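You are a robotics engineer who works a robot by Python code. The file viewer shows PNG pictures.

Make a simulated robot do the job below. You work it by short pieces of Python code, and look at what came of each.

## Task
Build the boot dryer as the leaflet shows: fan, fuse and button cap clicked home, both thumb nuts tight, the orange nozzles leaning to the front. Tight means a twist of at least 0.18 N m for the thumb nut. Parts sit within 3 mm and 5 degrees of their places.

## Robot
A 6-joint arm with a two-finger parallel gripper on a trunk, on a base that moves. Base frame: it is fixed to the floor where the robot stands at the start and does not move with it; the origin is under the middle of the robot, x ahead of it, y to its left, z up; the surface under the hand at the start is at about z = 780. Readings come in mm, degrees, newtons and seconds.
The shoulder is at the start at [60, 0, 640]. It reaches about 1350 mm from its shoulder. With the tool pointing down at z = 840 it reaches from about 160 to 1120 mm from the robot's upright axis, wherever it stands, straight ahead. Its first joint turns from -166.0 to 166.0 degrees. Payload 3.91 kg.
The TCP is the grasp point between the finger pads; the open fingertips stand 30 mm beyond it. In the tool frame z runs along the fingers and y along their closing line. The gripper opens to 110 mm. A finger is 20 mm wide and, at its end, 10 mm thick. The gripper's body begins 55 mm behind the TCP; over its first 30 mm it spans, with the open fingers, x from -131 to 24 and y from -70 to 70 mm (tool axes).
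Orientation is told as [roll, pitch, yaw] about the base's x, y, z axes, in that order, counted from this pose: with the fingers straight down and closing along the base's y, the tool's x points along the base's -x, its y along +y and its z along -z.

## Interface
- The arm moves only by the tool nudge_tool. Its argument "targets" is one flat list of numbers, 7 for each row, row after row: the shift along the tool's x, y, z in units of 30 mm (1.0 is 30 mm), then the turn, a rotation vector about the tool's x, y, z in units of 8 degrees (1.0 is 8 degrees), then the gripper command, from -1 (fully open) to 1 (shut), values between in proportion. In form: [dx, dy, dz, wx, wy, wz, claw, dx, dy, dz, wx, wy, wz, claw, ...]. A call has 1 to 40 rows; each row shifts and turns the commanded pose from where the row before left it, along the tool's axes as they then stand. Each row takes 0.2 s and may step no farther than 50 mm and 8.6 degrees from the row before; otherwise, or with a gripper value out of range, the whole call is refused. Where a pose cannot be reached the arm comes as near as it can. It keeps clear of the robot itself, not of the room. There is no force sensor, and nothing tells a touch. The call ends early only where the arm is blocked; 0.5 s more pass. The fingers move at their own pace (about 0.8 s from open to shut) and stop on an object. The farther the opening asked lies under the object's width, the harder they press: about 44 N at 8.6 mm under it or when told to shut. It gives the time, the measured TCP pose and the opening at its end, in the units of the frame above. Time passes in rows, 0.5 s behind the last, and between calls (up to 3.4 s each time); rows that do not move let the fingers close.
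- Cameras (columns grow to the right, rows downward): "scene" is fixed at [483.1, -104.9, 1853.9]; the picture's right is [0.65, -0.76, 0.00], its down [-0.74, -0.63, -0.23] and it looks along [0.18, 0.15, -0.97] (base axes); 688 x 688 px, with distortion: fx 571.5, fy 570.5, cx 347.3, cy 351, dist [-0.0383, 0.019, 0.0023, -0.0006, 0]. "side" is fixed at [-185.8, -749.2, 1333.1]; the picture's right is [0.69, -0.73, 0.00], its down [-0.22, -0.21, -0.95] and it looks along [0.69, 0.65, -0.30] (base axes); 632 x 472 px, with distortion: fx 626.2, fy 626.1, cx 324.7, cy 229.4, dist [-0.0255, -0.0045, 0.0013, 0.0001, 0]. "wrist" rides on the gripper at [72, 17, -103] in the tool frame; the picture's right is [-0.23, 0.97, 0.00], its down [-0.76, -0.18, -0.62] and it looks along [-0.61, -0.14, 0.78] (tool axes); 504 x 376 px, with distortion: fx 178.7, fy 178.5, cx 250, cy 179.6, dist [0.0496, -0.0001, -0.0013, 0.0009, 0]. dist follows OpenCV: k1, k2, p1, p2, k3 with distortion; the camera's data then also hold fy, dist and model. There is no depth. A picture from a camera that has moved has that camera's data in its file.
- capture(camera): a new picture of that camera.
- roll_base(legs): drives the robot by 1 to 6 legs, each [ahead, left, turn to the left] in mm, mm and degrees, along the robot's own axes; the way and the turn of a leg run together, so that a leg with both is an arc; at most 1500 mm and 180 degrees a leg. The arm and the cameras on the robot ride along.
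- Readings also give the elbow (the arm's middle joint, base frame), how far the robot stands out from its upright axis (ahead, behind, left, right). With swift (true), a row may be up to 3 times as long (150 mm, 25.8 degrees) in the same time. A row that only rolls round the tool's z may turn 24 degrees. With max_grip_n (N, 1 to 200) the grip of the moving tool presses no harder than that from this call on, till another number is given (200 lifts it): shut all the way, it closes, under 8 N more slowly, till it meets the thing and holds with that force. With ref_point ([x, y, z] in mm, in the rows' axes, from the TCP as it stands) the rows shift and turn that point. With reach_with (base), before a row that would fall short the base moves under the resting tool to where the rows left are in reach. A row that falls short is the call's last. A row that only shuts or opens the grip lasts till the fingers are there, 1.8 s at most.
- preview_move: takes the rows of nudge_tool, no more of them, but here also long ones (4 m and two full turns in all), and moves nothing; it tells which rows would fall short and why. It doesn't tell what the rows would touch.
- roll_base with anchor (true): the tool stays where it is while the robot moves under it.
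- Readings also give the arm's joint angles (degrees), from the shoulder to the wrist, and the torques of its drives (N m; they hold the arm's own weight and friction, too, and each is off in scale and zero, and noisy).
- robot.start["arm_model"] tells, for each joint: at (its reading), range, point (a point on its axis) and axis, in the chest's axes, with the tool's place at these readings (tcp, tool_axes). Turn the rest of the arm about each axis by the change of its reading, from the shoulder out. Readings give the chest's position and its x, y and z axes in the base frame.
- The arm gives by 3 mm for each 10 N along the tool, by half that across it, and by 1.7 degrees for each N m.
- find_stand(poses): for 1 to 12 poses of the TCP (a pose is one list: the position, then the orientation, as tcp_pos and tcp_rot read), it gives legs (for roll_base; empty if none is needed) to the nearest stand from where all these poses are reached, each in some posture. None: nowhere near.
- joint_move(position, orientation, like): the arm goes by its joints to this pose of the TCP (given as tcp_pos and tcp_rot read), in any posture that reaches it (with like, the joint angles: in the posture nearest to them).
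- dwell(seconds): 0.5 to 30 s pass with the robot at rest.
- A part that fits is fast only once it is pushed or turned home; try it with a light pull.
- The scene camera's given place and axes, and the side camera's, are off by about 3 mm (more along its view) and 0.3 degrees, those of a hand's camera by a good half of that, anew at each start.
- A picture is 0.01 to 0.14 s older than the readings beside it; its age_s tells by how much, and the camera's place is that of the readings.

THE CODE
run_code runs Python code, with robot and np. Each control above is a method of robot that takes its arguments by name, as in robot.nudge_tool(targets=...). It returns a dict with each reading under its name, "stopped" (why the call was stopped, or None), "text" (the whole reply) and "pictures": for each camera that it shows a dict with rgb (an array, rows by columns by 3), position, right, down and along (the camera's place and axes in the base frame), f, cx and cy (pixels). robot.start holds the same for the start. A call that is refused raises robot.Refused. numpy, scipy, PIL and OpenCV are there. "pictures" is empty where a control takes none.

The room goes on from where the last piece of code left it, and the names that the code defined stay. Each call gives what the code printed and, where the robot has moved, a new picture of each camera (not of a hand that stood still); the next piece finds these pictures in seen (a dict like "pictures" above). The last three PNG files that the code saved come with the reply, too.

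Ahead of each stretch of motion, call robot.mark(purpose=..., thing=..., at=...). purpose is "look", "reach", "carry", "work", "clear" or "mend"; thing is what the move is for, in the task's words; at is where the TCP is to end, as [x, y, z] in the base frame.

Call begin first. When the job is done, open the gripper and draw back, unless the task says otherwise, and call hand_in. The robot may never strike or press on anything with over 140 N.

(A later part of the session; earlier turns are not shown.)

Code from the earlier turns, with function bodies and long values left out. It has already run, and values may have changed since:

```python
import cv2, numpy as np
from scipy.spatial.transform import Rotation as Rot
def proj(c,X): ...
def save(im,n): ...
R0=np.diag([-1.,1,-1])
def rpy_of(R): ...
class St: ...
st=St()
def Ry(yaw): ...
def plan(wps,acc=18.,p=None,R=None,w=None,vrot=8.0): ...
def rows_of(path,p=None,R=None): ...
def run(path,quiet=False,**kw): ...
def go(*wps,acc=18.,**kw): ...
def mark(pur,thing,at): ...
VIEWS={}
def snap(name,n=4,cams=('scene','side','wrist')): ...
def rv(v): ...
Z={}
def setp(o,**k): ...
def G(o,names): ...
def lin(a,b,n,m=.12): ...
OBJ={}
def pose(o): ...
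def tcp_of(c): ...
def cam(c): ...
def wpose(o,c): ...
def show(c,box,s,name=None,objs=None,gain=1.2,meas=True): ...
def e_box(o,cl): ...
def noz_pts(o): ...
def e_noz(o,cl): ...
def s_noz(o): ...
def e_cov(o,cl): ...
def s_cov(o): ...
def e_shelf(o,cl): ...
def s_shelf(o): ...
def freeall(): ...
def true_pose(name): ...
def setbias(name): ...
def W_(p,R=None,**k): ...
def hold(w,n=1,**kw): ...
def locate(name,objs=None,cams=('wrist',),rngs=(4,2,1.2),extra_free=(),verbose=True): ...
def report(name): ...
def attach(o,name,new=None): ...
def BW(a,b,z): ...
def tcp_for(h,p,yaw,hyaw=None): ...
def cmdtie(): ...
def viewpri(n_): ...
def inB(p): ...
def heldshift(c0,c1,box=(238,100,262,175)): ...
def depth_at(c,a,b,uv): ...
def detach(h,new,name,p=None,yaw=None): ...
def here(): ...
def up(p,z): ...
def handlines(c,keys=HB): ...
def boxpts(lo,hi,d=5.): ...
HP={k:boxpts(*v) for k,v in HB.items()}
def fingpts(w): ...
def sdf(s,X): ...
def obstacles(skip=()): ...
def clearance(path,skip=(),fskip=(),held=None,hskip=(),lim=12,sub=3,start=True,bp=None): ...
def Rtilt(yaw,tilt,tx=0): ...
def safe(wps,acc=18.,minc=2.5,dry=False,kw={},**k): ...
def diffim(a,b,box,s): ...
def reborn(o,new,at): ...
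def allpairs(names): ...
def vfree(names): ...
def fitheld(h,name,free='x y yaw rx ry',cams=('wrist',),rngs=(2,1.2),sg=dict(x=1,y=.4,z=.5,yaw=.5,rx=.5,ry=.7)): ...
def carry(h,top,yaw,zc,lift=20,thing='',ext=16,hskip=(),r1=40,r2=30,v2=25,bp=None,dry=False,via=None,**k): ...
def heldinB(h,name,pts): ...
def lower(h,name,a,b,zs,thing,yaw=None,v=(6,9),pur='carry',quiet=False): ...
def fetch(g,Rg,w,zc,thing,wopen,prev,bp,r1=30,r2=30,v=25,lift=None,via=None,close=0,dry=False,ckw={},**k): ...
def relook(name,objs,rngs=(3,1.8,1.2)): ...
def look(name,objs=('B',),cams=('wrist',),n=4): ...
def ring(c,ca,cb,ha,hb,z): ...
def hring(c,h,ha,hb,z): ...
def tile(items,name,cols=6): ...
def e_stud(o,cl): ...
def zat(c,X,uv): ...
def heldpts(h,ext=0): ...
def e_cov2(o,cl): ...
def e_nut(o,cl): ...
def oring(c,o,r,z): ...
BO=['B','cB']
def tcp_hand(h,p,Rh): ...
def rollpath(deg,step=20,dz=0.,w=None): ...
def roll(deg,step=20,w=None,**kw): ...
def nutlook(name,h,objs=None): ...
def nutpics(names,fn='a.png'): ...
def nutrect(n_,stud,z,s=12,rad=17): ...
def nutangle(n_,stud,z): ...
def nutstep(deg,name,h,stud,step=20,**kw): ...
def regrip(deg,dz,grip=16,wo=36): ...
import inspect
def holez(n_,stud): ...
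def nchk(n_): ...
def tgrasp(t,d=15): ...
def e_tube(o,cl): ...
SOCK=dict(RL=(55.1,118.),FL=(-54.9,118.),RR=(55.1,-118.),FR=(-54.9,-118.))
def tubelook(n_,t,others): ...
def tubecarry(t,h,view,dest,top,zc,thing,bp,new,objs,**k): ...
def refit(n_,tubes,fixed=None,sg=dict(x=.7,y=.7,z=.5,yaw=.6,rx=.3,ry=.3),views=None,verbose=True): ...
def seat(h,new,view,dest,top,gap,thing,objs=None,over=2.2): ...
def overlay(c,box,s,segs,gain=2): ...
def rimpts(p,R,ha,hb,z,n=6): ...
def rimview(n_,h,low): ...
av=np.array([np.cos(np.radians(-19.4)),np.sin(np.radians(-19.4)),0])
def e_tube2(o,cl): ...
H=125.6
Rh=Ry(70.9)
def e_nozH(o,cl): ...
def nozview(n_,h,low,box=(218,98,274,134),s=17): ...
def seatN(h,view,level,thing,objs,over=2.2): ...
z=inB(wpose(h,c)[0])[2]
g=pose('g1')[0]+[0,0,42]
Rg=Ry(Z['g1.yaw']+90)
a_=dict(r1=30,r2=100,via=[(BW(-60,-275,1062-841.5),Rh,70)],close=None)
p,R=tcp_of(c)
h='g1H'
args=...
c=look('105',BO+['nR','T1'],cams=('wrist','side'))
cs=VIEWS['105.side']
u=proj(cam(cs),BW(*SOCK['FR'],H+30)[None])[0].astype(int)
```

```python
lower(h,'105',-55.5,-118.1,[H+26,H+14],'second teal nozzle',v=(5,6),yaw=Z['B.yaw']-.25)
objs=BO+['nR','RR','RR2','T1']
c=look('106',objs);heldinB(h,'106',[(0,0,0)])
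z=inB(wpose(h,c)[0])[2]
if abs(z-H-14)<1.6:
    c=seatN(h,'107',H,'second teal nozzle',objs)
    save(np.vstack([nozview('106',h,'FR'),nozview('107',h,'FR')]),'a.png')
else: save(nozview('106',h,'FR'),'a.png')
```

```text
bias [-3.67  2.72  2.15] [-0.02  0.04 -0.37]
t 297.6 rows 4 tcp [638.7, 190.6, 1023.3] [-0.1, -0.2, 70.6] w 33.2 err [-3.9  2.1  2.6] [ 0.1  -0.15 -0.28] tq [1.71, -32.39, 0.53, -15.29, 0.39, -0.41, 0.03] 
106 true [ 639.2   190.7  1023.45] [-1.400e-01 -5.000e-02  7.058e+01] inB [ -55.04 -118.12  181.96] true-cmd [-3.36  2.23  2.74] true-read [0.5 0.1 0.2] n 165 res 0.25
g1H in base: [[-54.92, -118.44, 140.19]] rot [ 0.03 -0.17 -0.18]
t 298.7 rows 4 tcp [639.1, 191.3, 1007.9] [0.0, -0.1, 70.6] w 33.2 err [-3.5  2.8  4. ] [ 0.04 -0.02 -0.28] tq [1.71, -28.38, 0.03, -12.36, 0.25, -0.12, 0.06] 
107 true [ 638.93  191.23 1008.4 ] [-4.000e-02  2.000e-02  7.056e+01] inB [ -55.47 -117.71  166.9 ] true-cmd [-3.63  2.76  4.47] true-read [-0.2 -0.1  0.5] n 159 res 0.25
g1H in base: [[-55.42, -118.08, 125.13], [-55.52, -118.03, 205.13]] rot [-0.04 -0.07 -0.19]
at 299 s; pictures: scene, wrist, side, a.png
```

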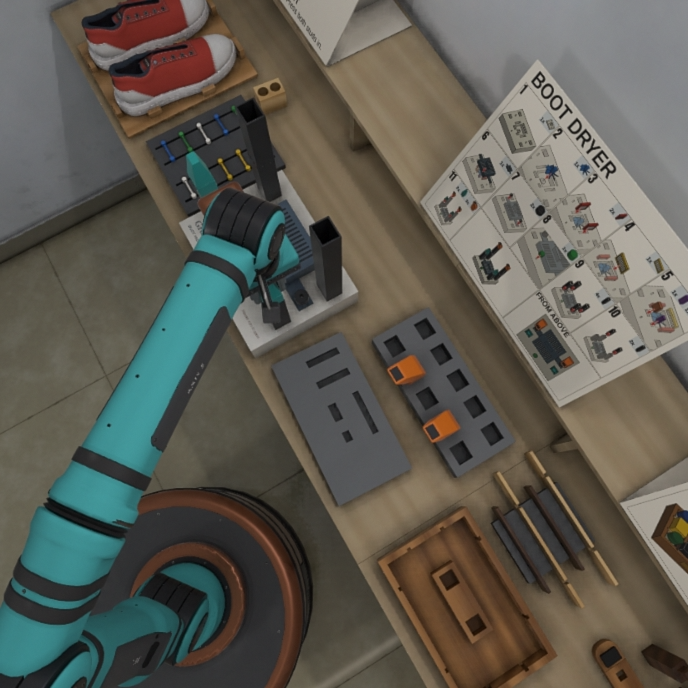

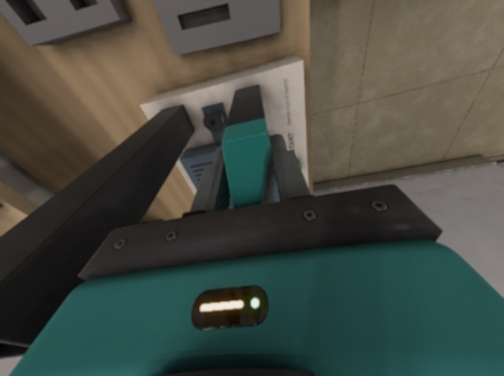

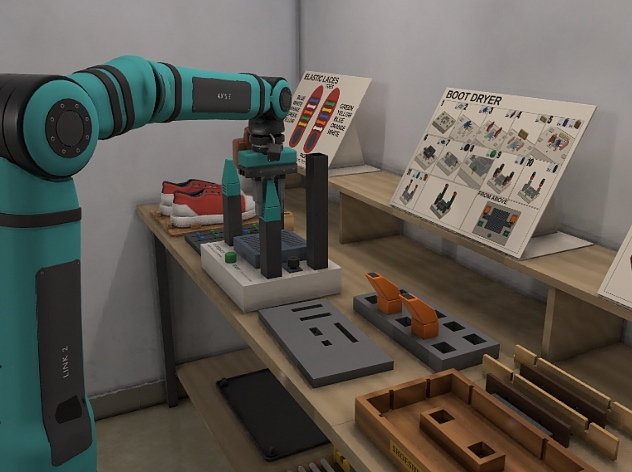

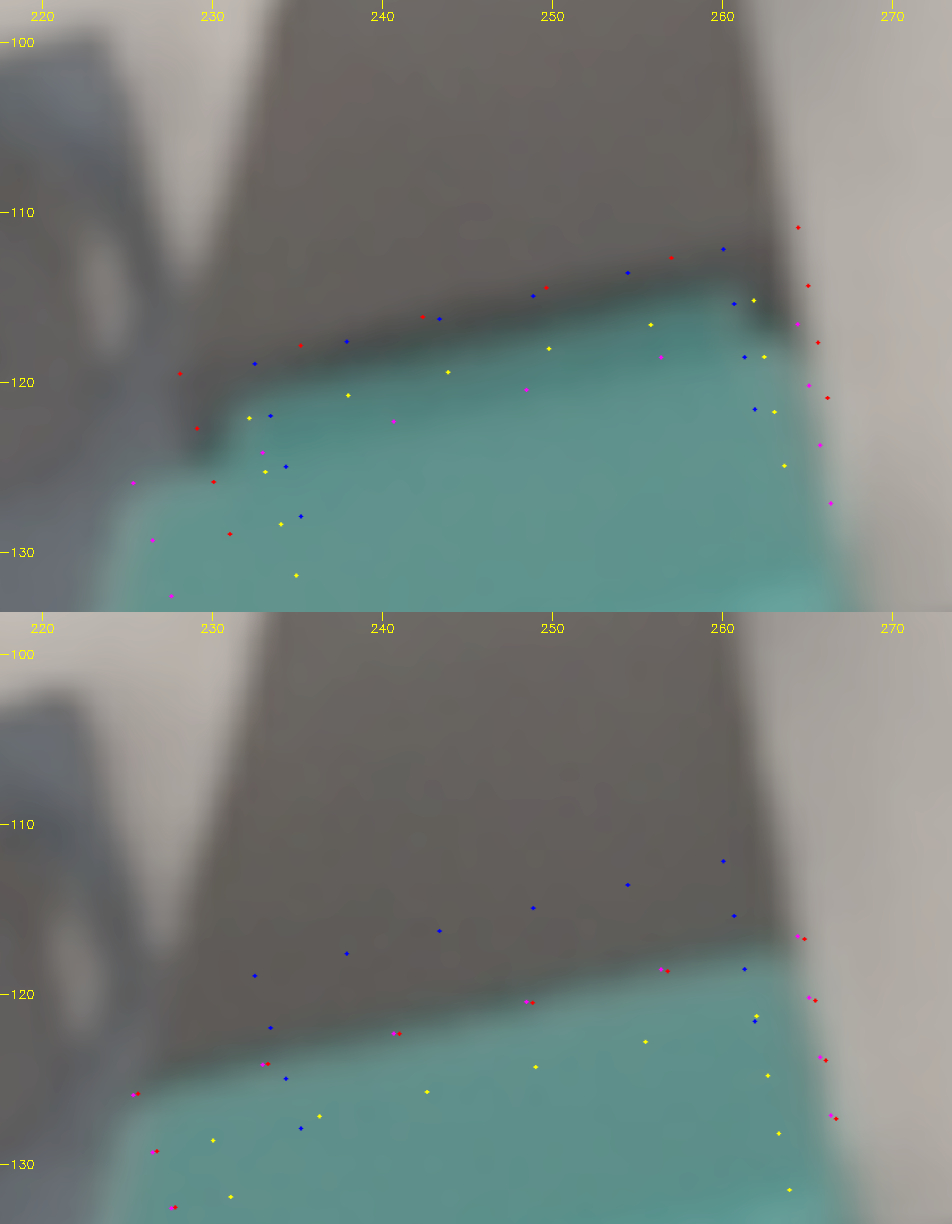

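```python
snap('107',n=6,cams=('side','scene'))
cs=VIEWS['107.side'];show(cs,np.array([355,260,455,350]),11,'a.png',gain=1.3);
show(VIEWS['92.wrist'],np.array([280,60,430,160]),7,'b.png',gain=1.2,objs=['o1']);
show(VIEWS['88.wrist'],np.array([270,0,460,200]),5,'c.png',gain=1.2,objs=['o1','o2']);
print({k:(v.min(0).round(0),v.max(0).round(0)) for k,v in HP.items()})
```

```text
{'body': (array([ -24.,  -52., -100.]), array([ 24.,  52., -55.])), 'brown': (array([-132.,  -35., -114.]), array([-87.,  35., -46.])), 'arm': (array([-105.,  -16., -142.]), array([   0.,   16., -114.])), 'cam': (array([  35.,    0., -140.]), array([ 99.,  34., -96.])), 'flange': (array([ -41.,  -41., -160.]), array([  41.,   41., -100.])), 'wrist': (array([ -70.,  -70., -261.]), array([  70.,   70., -149.])), 'pod': (array([-50., -22., -98.]), array([-24.,  22., -55.]))}
at 299 s; pictures: a.png, b.png, c.png
```

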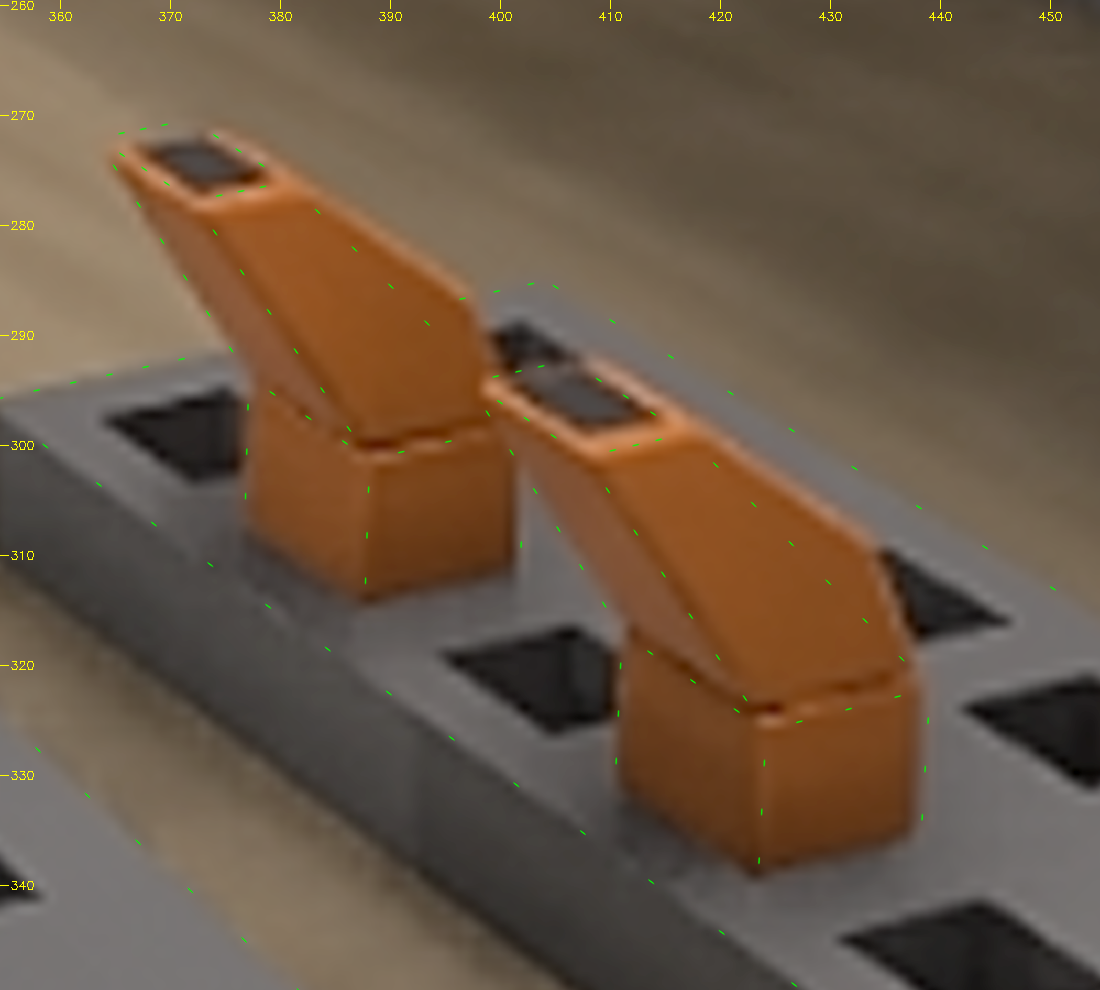

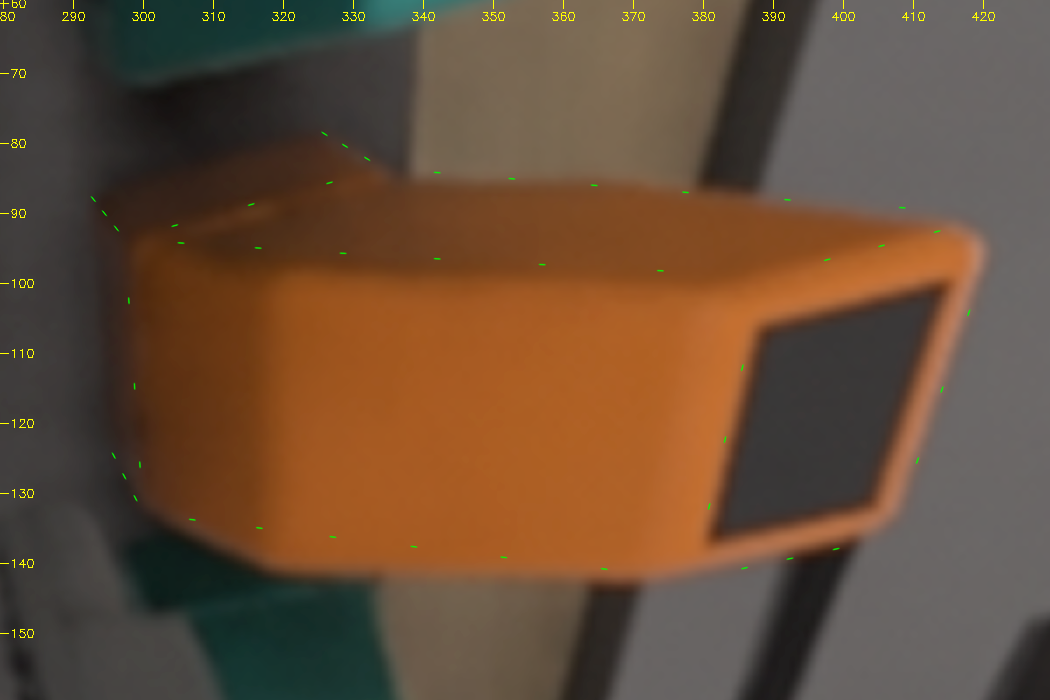

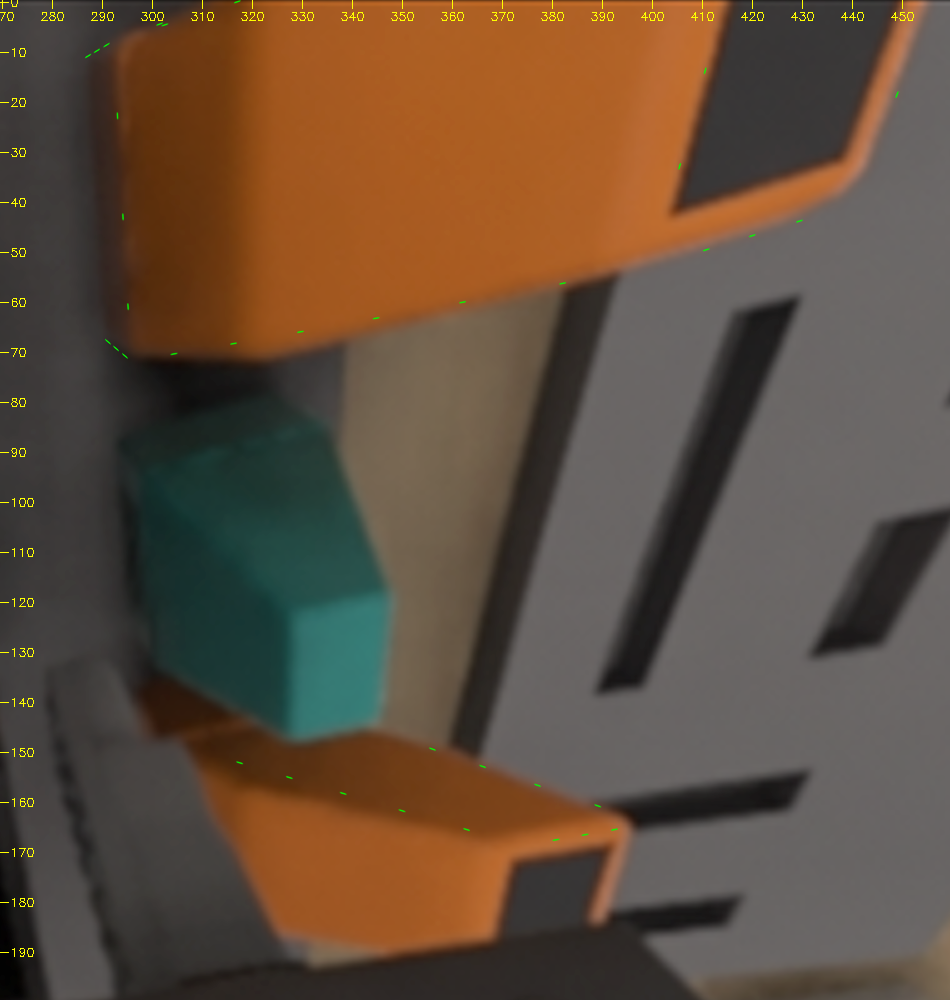

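```python
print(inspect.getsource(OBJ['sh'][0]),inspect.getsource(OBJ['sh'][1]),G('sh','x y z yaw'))
def shelfview(n_,box,s):
    c=VIEWS[n_+'.wrist'];p,R=pose('sh');segs=[]
    t=np.arange(-600,600,12.)
    for dn,col in((0,(0,255,0)),(-10,(255,0,0))):
        for z in(948,931):
            nn=np.array([np.cos(np.radians(18.7)),-np.sin(np.radians(18.7)),0]);tt=np.array([-nn[1],nn[0],0])
            P=nn*(847+dn)+t[:,None]*tt+[0,0,z];cc=cam(c);P=P[(P-cc['position'])@cc['along']>40]
            u=proj(cc,P);P=P[(u[:,0]>box[0])&(u[:,0]<box[2])&(u[:,1]>box[1])&(u[:,1]<box[3])]
            if len(P):segs.append((P,col if z==948 else (col[0],col[1],255)))
    return overlay(c,box,s,segs,gain=1.4)
save(np.hstack([shelfview('92',(0,60,170,280),3),shelfview('96',(0,60,170,280),3)]),'a.png')
save(np.hstack([shelfview('97',(0,0,200,260),3),shelfview('84',(0,20,200,280),3)]),'b.png')
```

```text
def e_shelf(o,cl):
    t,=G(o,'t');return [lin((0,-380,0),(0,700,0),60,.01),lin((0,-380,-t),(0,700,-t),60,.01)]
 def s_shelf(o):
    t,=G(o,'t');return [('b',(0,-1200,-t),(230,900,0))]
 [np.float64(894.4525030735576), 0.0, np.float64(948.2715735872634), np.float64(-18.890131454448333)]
at 299 s; pictures: a.png, b.png
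```

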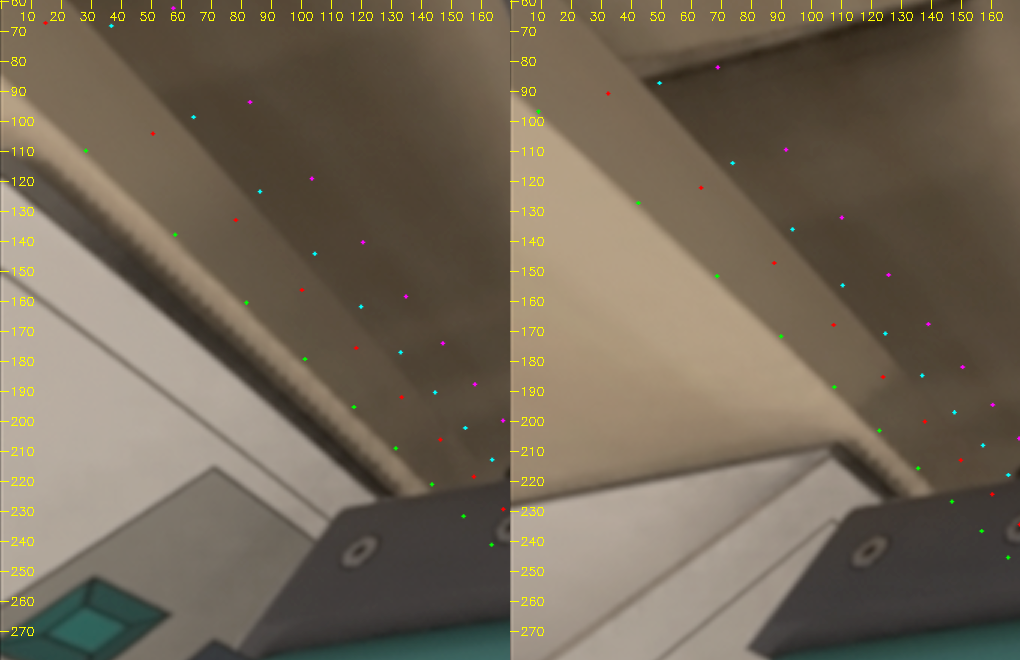

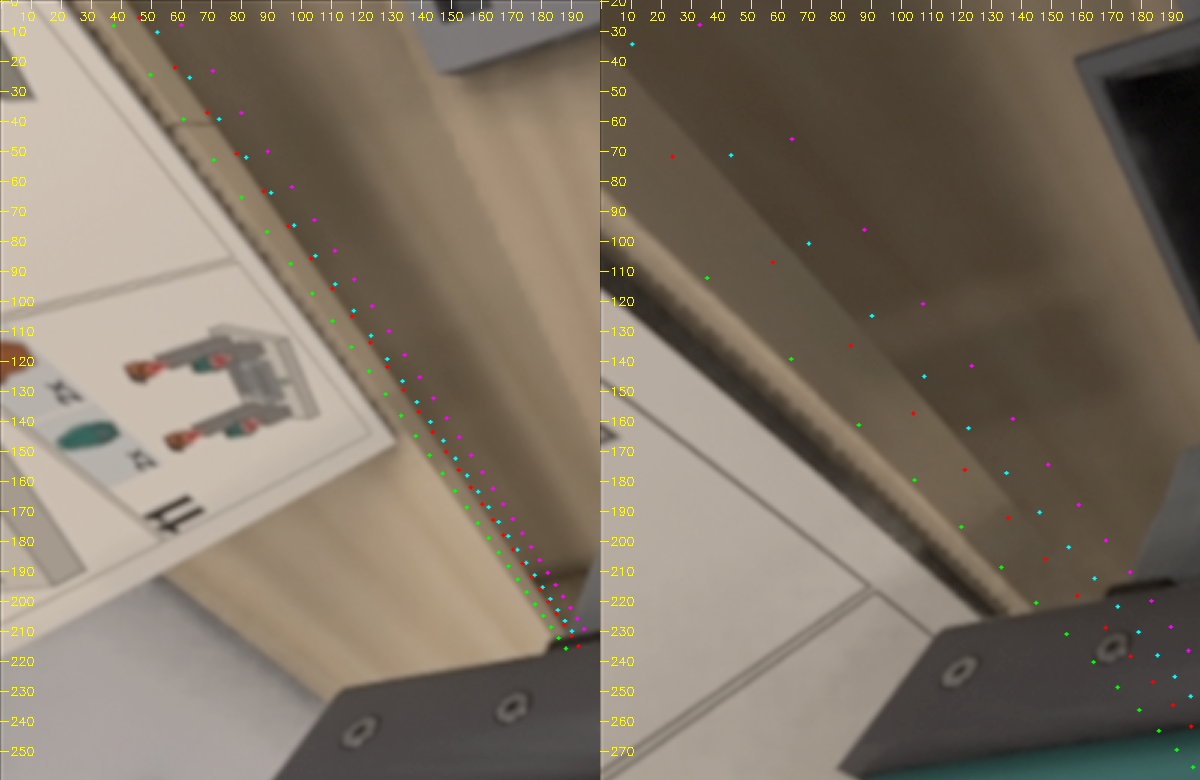

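```python
print(robot.start['arm_model'])
for dest in('RL','RR'):
  for zt in(1135,1166,1182,1200,1230):
    q=BW(SOCK[dest][0]-6,SOCK[dest][1],0);q[2]=zt
    path=plan([W_(up(here(),1100)),W_(q,Ry(-19.1))])
    r=robot.preview_move(targets=rows_of(path[:40]));print(dest,zt,r['text'][:300])
print(VIEWS['93.wrist']['q'],VIEWS['97.wrist']['q'])
```

```text
{'at': [-8.42, -2.29, 0.0, 85.05, -0.03, 97.12, 8.41], 'range': [[-164.0, 164.0], [-84.0, 118.0], [0.0, 0.0], [2.0, 147.0], [-164.0, 164.0], [-115.0, 115.0], [-172.0, 172.0]], 'point': [[-1.4, -0.1, -149.3], [-1.8, -0.2, 0.7], [-9.3, -1.3, 178.4], [18.8, 3.0, 594.9], [184.7, 27.5, 663.3], [549.8, 81.6, 711.2], [550.1, 81.6, 641.2]], 'axis': [[0.0028, 0.0003, -1.0], [-0.1464, 0.9892, -0.0001], [0.0, 0.0, 0.0], [-0.1464, 0.9892, -0.0001], [0.981, 0.1452, 0.1287], [-0.1463, 0.9892, -0.0006], [0.0048, 0.0001, -1.0]], 'slides': [False, False, False, False, False, False, False], 'tcp': [550.7, 81.6, 506.2], 'tool_axes': [[-1.0, -0.0001, -0.0048], [-0.0001, 1.0, 0.0001], [0.0048, 0.0001, -1.0]]}
RL 1135 every row is in reach
RL 1166 every row is in reach
RL 1182 would fall short: row 16 (row 16: joint 5 at its end (1 is at the shoulder); short by 5.0 mm and 1.0 degrees; no clear posture reaches the last pose from here; it does with the base 100.0 mm ahead and 0.0 to the left; it does with the tool turned by [28.0, -10.0, 0.0] degrees about the base axes; wi
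RL 1200 would fall short: row 15 (row 15: joint 5 at its end (1 is at the shoulder); short by 16.0 mm and 5.0 degrees; no clear posture reaches the last pose from here; it does with the base 200.0 mm ahead and 0.0 to the left; it does with the tool turned by [13.0, -27.0, 0.0] degrees about the base axes; w
RL 1230 would fall short: row 13, 14, 15 (row 13: joint 5 at its end (1 is at the shoulder); short by 5.0 mm and 1.0 degrees; no clear posture reaches the last pose from here; it does with the base 200.0 mm ahead and 0.0 to the left; with reach_with the robot looks for a place from which the rows are in rea
RR 1135 every row is in reach
RR 1166 every row is in reach
RR 1182 every row is in reach
RR 1200 every row is in reach
RR 1230 every row is in reach
[-26.4, 28.2, 0.0, 48.0, 0.0, 103.4, -44.6] [-12.9, 11.1, 0.0, 72.6, 0.0, 96.3, -58.1]
at 299 s; pictures: scene, wrist, side
```

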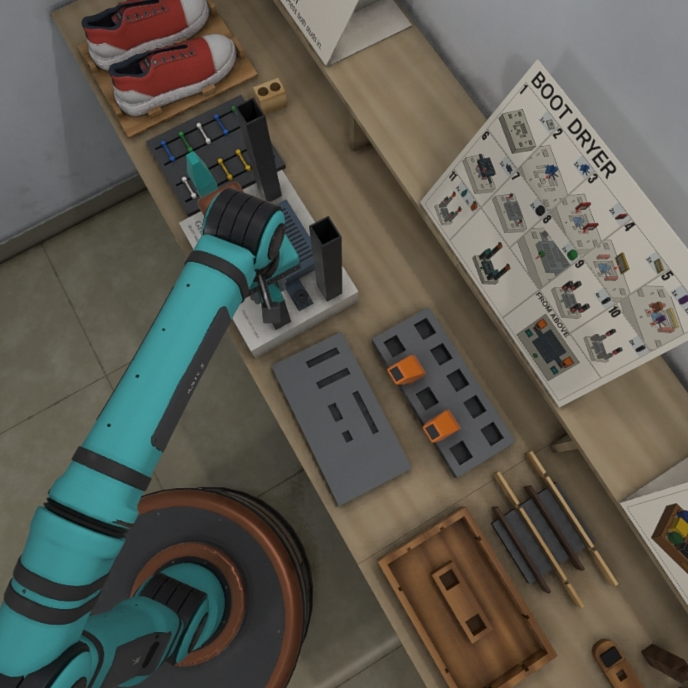

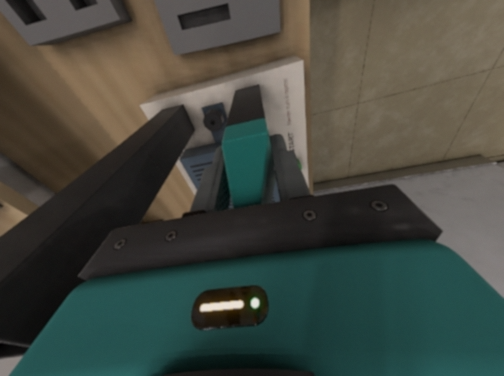

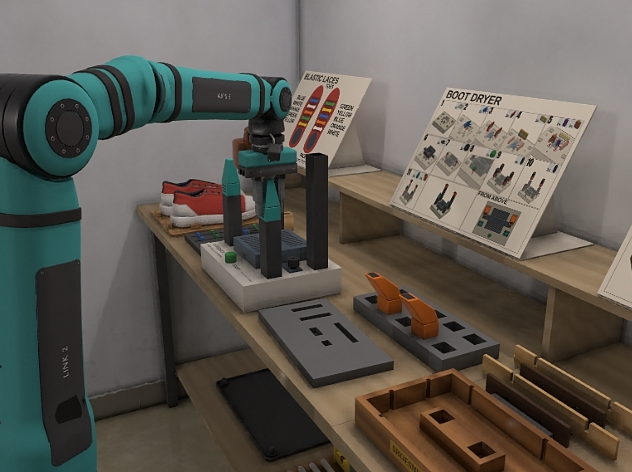

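```python
Z['oran.h1']=30.;Z['oran.hb']=19.9;Z['oran.ha']=16.6;Z['oran.h2']=83.;Z['oran.ta']=12.;Z['oran.off']=-40.5
def s_oran(o):
    A,B_,C=noz_pts(o);K=np.array([(9.5,s*18.5,55) for s in(-1,1)])
    return [('h',np.vstack([A,B_])),('h',np.vstack([B_,C,K]))]
def e_oran(o,cl):
    A,B_,C=noz_pts(o);E=[]
    for i in range(4):E+=[lin(A[i],B_[i],4,.2)]
    E+=[lin(A[0],A[1],5,.15)]
    return E
for o in('o1','o2'):OBJ[o]=(e_oran,s_oran);setp(o,z=810.4)
for tilt in(12,):
  for zt in(1166,1182,1200,1215,1230):
    q=BW(SOCK['RL'][0]-6,SOCK['RL'][1],0);q[2]=zt
    path=plan([W_(up(here(),1100)),W_(q,Rtilt(-19.1,tilt))])
    r=robot.preview_move(targets=rows_of(path[:40]));print(tilt,zt,r['text'][:150])
detach(h,'gR','107',p=BW(-55.4,-118.1,H),yaw=Z['B.yaw']);OBJ['gR']=(e_noz,s_noz)
st.bp=np.array([-3.5,2.5,2.2]);st.bR=rv((0,.1,-.2))
def ograsp(o):
    p,R=pose(o);return p+R@[-6,0,43.5],Rtilt(Z[o+'.yaw'],12)
setp('o2',yaw=-19.3)
g,Rg=ograsp('o2');clearance.w=39
a_=dict(r1=22,r2=110,close=None)
path=fetch(g,Rg,55,1096,'first orange nozzle',48,'second teal nozzle',(-3.4,.9,.6),dry=True,lim=35,**a_)
for q,R,w in path:print(inB(q).round(0),rpy_of(R).round(0))
```

```text
12 1166 every row is in reach
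12 1182 every row is in reach
12 1200 every row is in reach
12 1215 every row is in reach
12 1230 every row is in reach
clear {('fing', 'gR'): (5.6, 1), ('fing', 'o2'): (7.1, 23), ('body', 'o2'): (9.2, 24), ('body', 'gR'): (10.4, 0), ('fing', 'FR'): (12.2, 0), ('fing', 'T2'): (12.2, 24), ('pod', 'gR'): (13.2, 0), ('brown', 'leaflet'): (20.5, 24), ('brown', 'sh'): (26.8, 23), ('fing', 'RR2'): (28.9, 4)} 25
[ -51. -119.  171.] [ 0. -0. 71.]
[ -51. -119.  196.] [ 0. -0. 71.]
[ -51. -120.  238.] [ 0. -0. 71.]
[ -41. -133.  252.] [-1. -1. 65.]
[ -27. -151.  253.] [-1. -2. 57.]
[ -14. -169.  253.] [-2. -3. 50.]
[  -0. -187.  253.] [-2. -4. 42.]
[  13. -204.  253.] [-2. -5. 34.]
[  27. -222.  253.] [-2. -6. 27.]
[  41. -240.  253.] [-2. -7. 19.]
[  53. -257.  252.] [-2. -8. 11.]
[  65. -272.  249.] [-2. -9.  4.]
[  75. -286.  243.] [ -1. -10.  -4.]
[  84. -297.  235.] [ -1. -11. -12.]
[  90. -305.  227.] [ -0. -12. -18.]
[  98. -316.  210.] [  0. -12. -19.]
[ 104. -323.  188.] [  0. -12. -19.]
[ 106. -327.  164.] [  0. -12. -19.]
[ 107. -328.  140.] [  0. -12. -19.]
[ 107. -328.  116.] [  0. -12. -19.]
[ 107. -328.   92.] [  0. -12. -19.]
[ 107. -328.   67.] [  0. -12. -19.]
[ 107. -328.   43.] [  0. -12. -19.]
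[ 107. -328.   20.] [  0. -12. -19.]
[ 107. -328.   12.] [  0. -12. -19.]
at 299 s; pictures: scene, wrist, side
```

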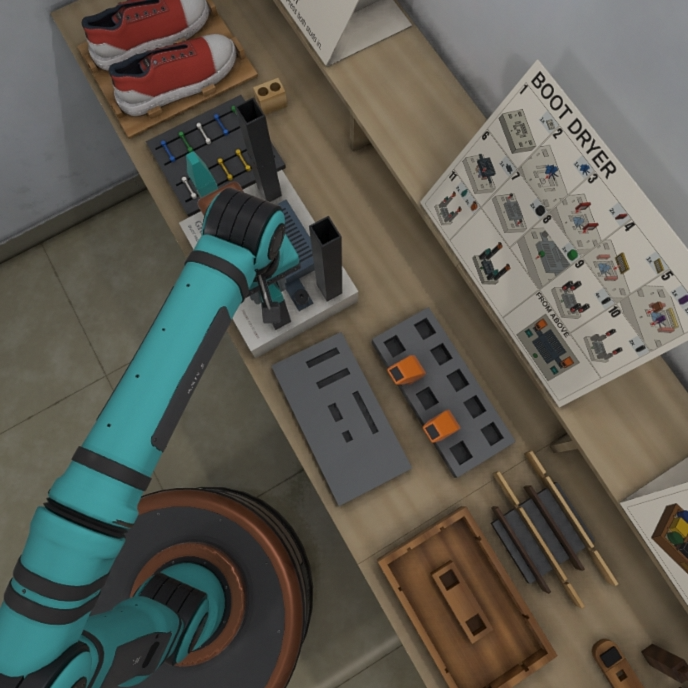

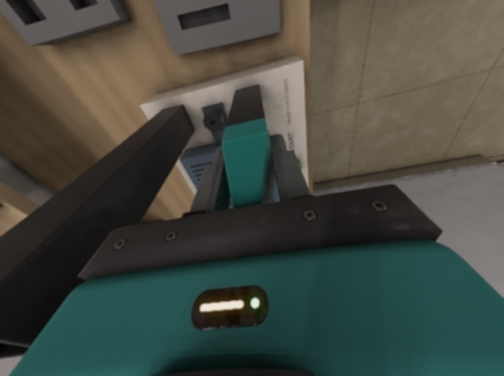

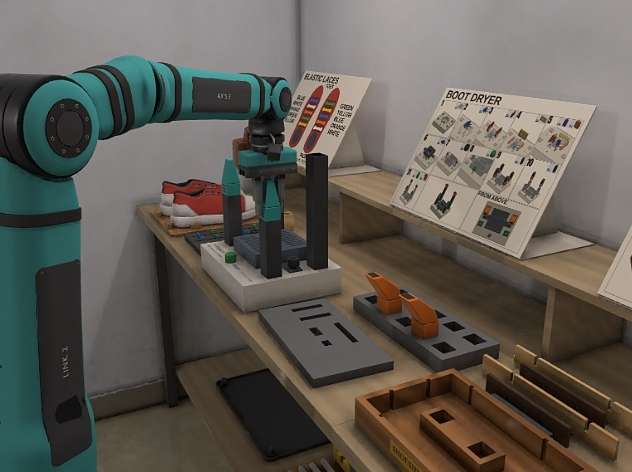

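```python
fetch(g,Rg,55,1102,'first orange nozzle',48,'second teal nozzle',(-3.4,.9,.6),**a_)
c=look('108',['T1','T2','B','o2','o1'])
p,R=tcp_of(c);print('tcp in nozzle',(pose('o2')[1].T@(p-pose('o2')[0])).round(2))
show(c,np.array([100,0,400,240]),4,'a.png',gain=1.4);
```

```text
clear {('fing', 'gR'): (5.7, 1), ('fing', 'o2'): (7.2, 24), ('body', 'o2'): (9.2, 24), ('body', 'gR'): (10.5, 0)} 25
t 305.2 rows 25 tcp [719.0, -58.9, 853.2] [0.4, -12.0, -19.3] w 55.2 err [-4.6  1.7 -0.1] [ 0.37 -0.03 -0.12] tq [1.32, -35.54, 0.69, -15.42, 0.1, -0.78, 0.05] 
108 true [718.55 -59.   853.25] [  0.38 -11.96 -19.21] inB [ 101.68 -328.08   11.76] true-cmd [-5.05  1.59 -0.05] true-read [-0.4 -0.1  0.1] n 64 res 0.33
tcp in nozzle [-7.78  0.11 42.85]
at 305 s; pictures: scene, wrist, side, a.png
```

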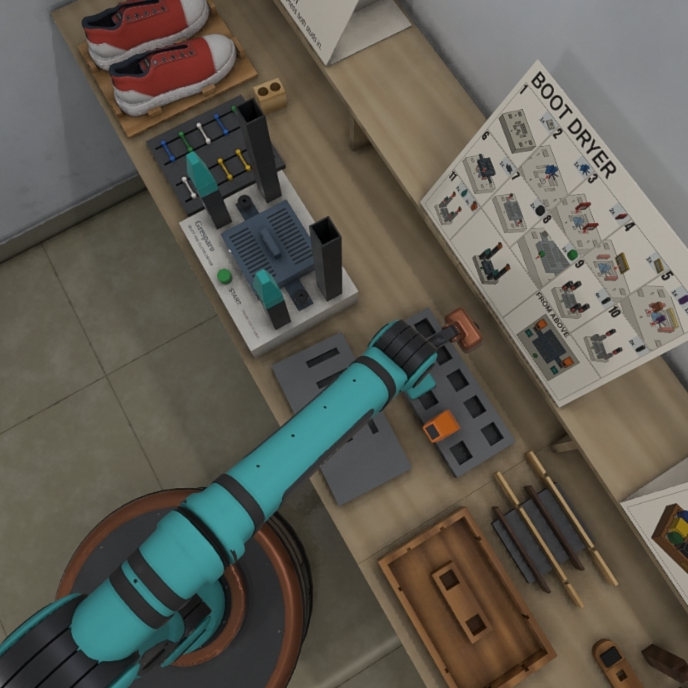

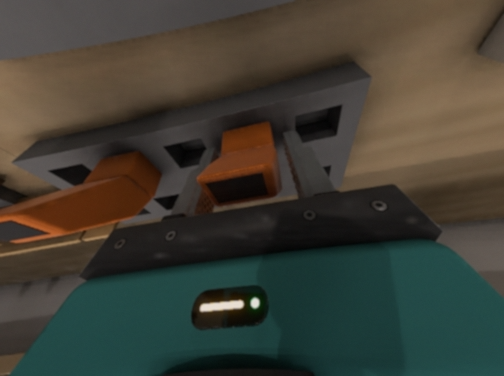

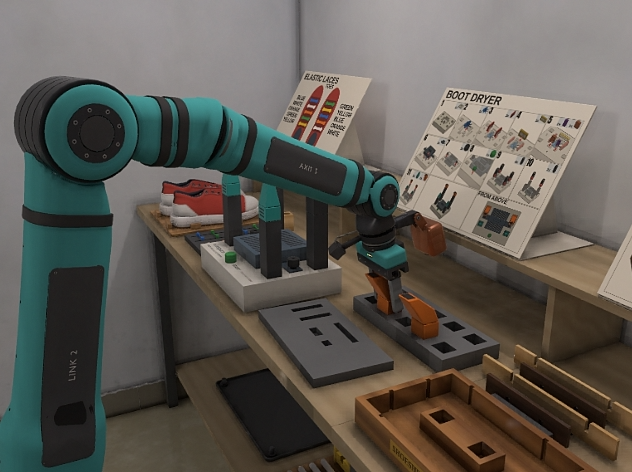

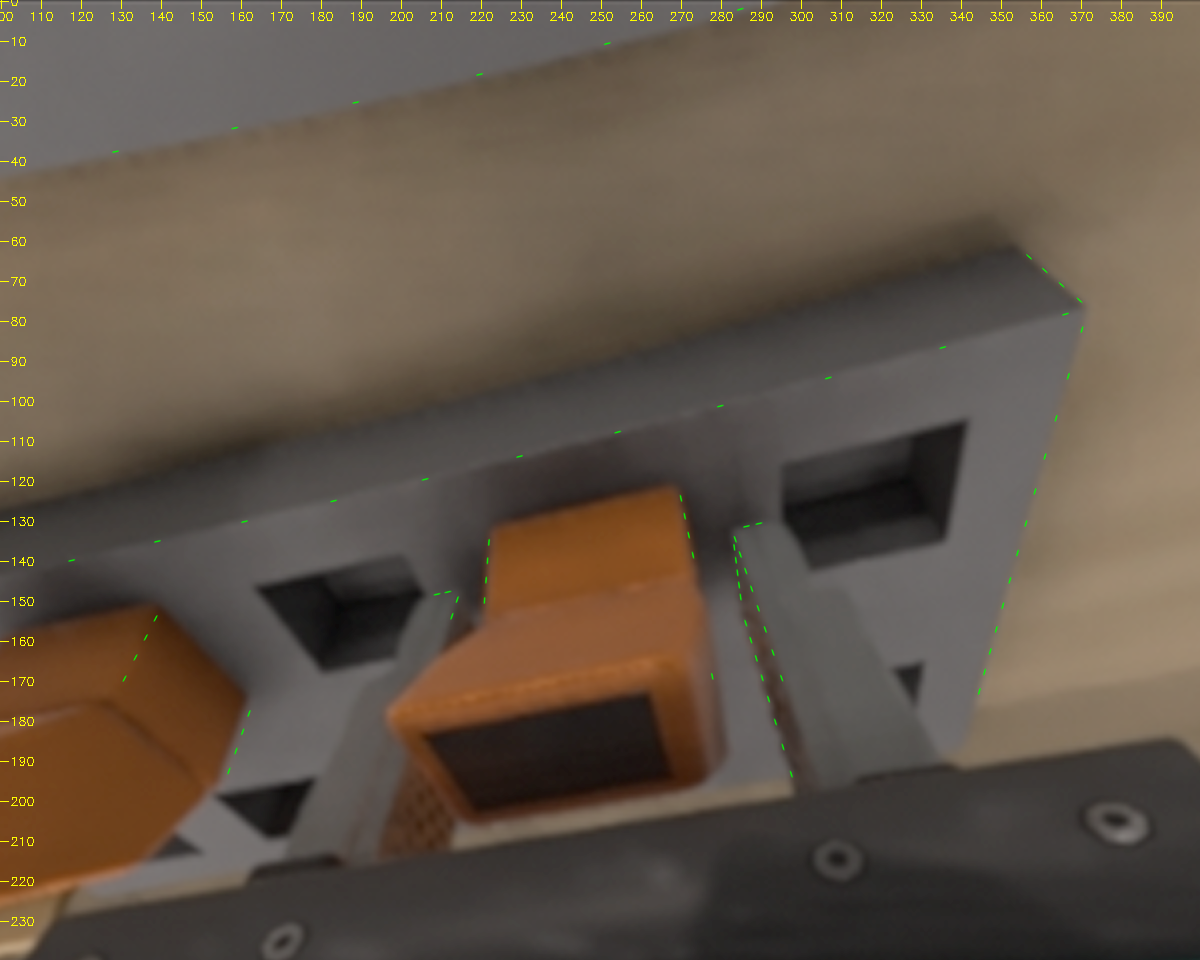

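```python
hold(0);h='oH'
attach('o2','108',h)
st.bp=np.array([-5.,1.6,0.]);st.bR=rv((.3,0,-.1))
print(pose(h)[0],np.degrees(Rot.from_matrix(pose(h)[1]).as_rotvec()))
setp(h,y=0.2,rx=0,yaw=0.05)
H2=2*H-.3
args=dict(lift=28,thing='first orange nozzle',ext=24,hskip=('T2',),bp=np.array([-2.,1.,0.]),r1=120,r2=18)
path=carry(h,BW(55.3,118.2,H2+31),Z['B.yaw'],1186,dry=True,lim=35,**args)
print(robot.preview_move(targets=rows_of(path))['text'][:200],rpy_of(path[-1][1]))
```

```text
t 306.2 rows 1 tcp [718.2, -58.4, 853.6] [0.0, -11.8, -19.2] w 39.3 err [-5.4  2.2  0.3] [ 0.07  0.29 -0.1 ] tq [-0.18, -37.08, -1.0, -14.92, 0.19, -0.79, 0.19] 
oH in hand [ -1.27  -0.4  -43.53] -0.17 [-0.4  11.96  0.04]
[ -1.26589491  -0.4026434  -43.53314397] [-0.38282308 11.95904163 -0.16585271]
clear {('held', 'RL2'): (6.7, 19), ('held', 'table'): (9.0, 0), ('fing', 'T2'): (14.4, 0), ('brown', 'leaflet'): (19.6, 0), ('brown', 'sh'): (25.5, 0), ('held', 'RR2'): (26.7, 12)}
every row is in reach [ -0.27927505 -12.05651912 -18.99750515]
at 306 s; pictures: scene, wrist, side
```

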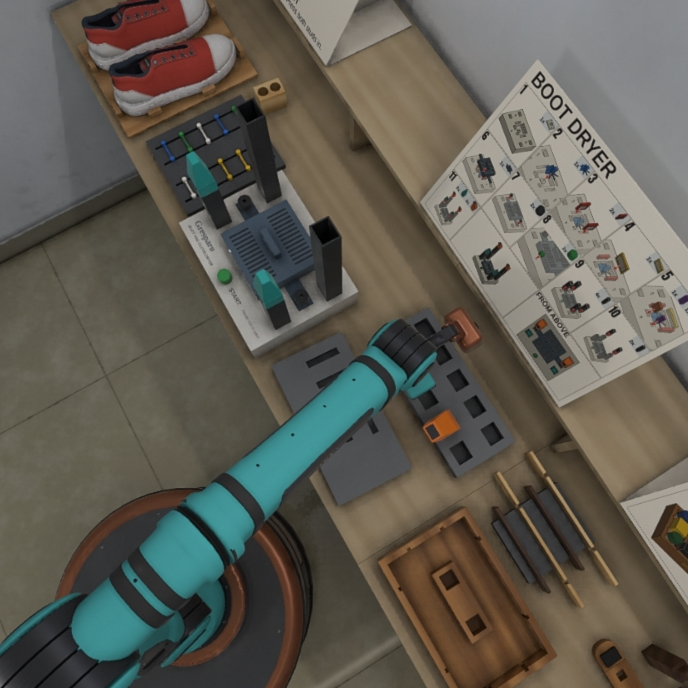

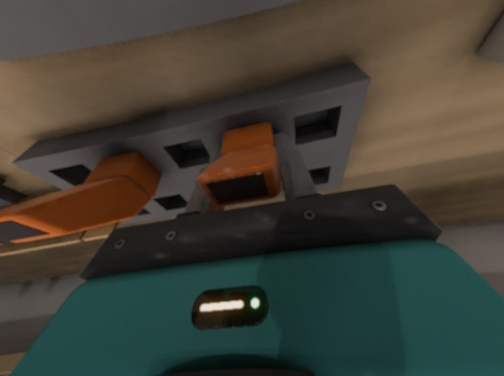

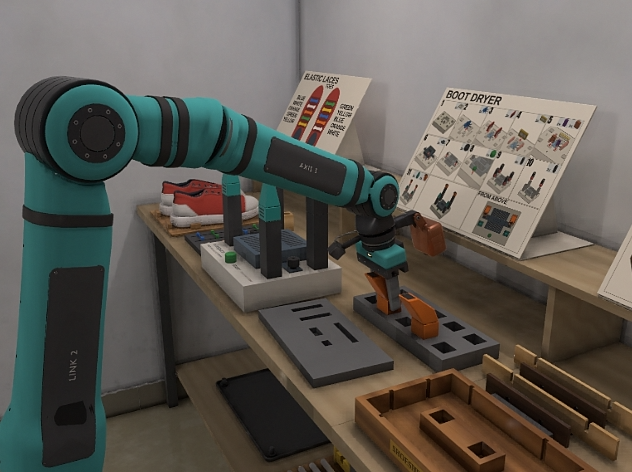

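```python
carry(h,BW(55.3,118.2,H2+31),Z['B.yaw'],1186,**args)
c=look('109',BO+['nL','nR','gL','FL','RL','RL2','RR2','RR'],cams=('wrist','side'))
heldinB(h,'109',[(0,0,0),(0,0,-24)]);print(st.last['joint angles'])
show(c,np.array([130,0,370,220]),5,'a.png',gain=1.4);
cs=VIEWS['109.side'];u=proj(cam(cs),BW(*SOCK['RL'],H2+30)[None])[0].astype(int);show(cs,np.array([u[0]-45,u[1]-60,u[0]+45,u[1]+30]),10,'b.png',gain=1.5);
```

```text
clear {('held', 'RL2'): (6.7, 19), ('held', 'table'): (9.0, 0)}
t 311.5 rows 20 tcp [812.9, 380.2, 1167.7] [0.0, -11.9, -19.3] w 39.3 err [-2.5  1.   1.5] [ 0.31  0.06 -0.24] tq [1.44, -61.44, -0.83, -13.94, -0.17, -0.6, 0.09] 
109 true [ 813.23  380.68 1168.07] [-1.000e-02 -1.191e+01 -1.908e+01] inB [ 47.22 118.36 326.57] true-cmd [-2.17  1.44  1.82] true-read [0.3 0.5 0.4] n 277 res 0.37
oH in base: [[54.96, 118.56, 283.72], [54.94, 118.55, 259.72]] rot [-0.02  0.05  0.08]
[-29.0, 26.6, 0.0, 44.2, -9.1, 100.9, 45.9]
at 312 s; pictures: scene, wrist, side, a.png, b.png
```

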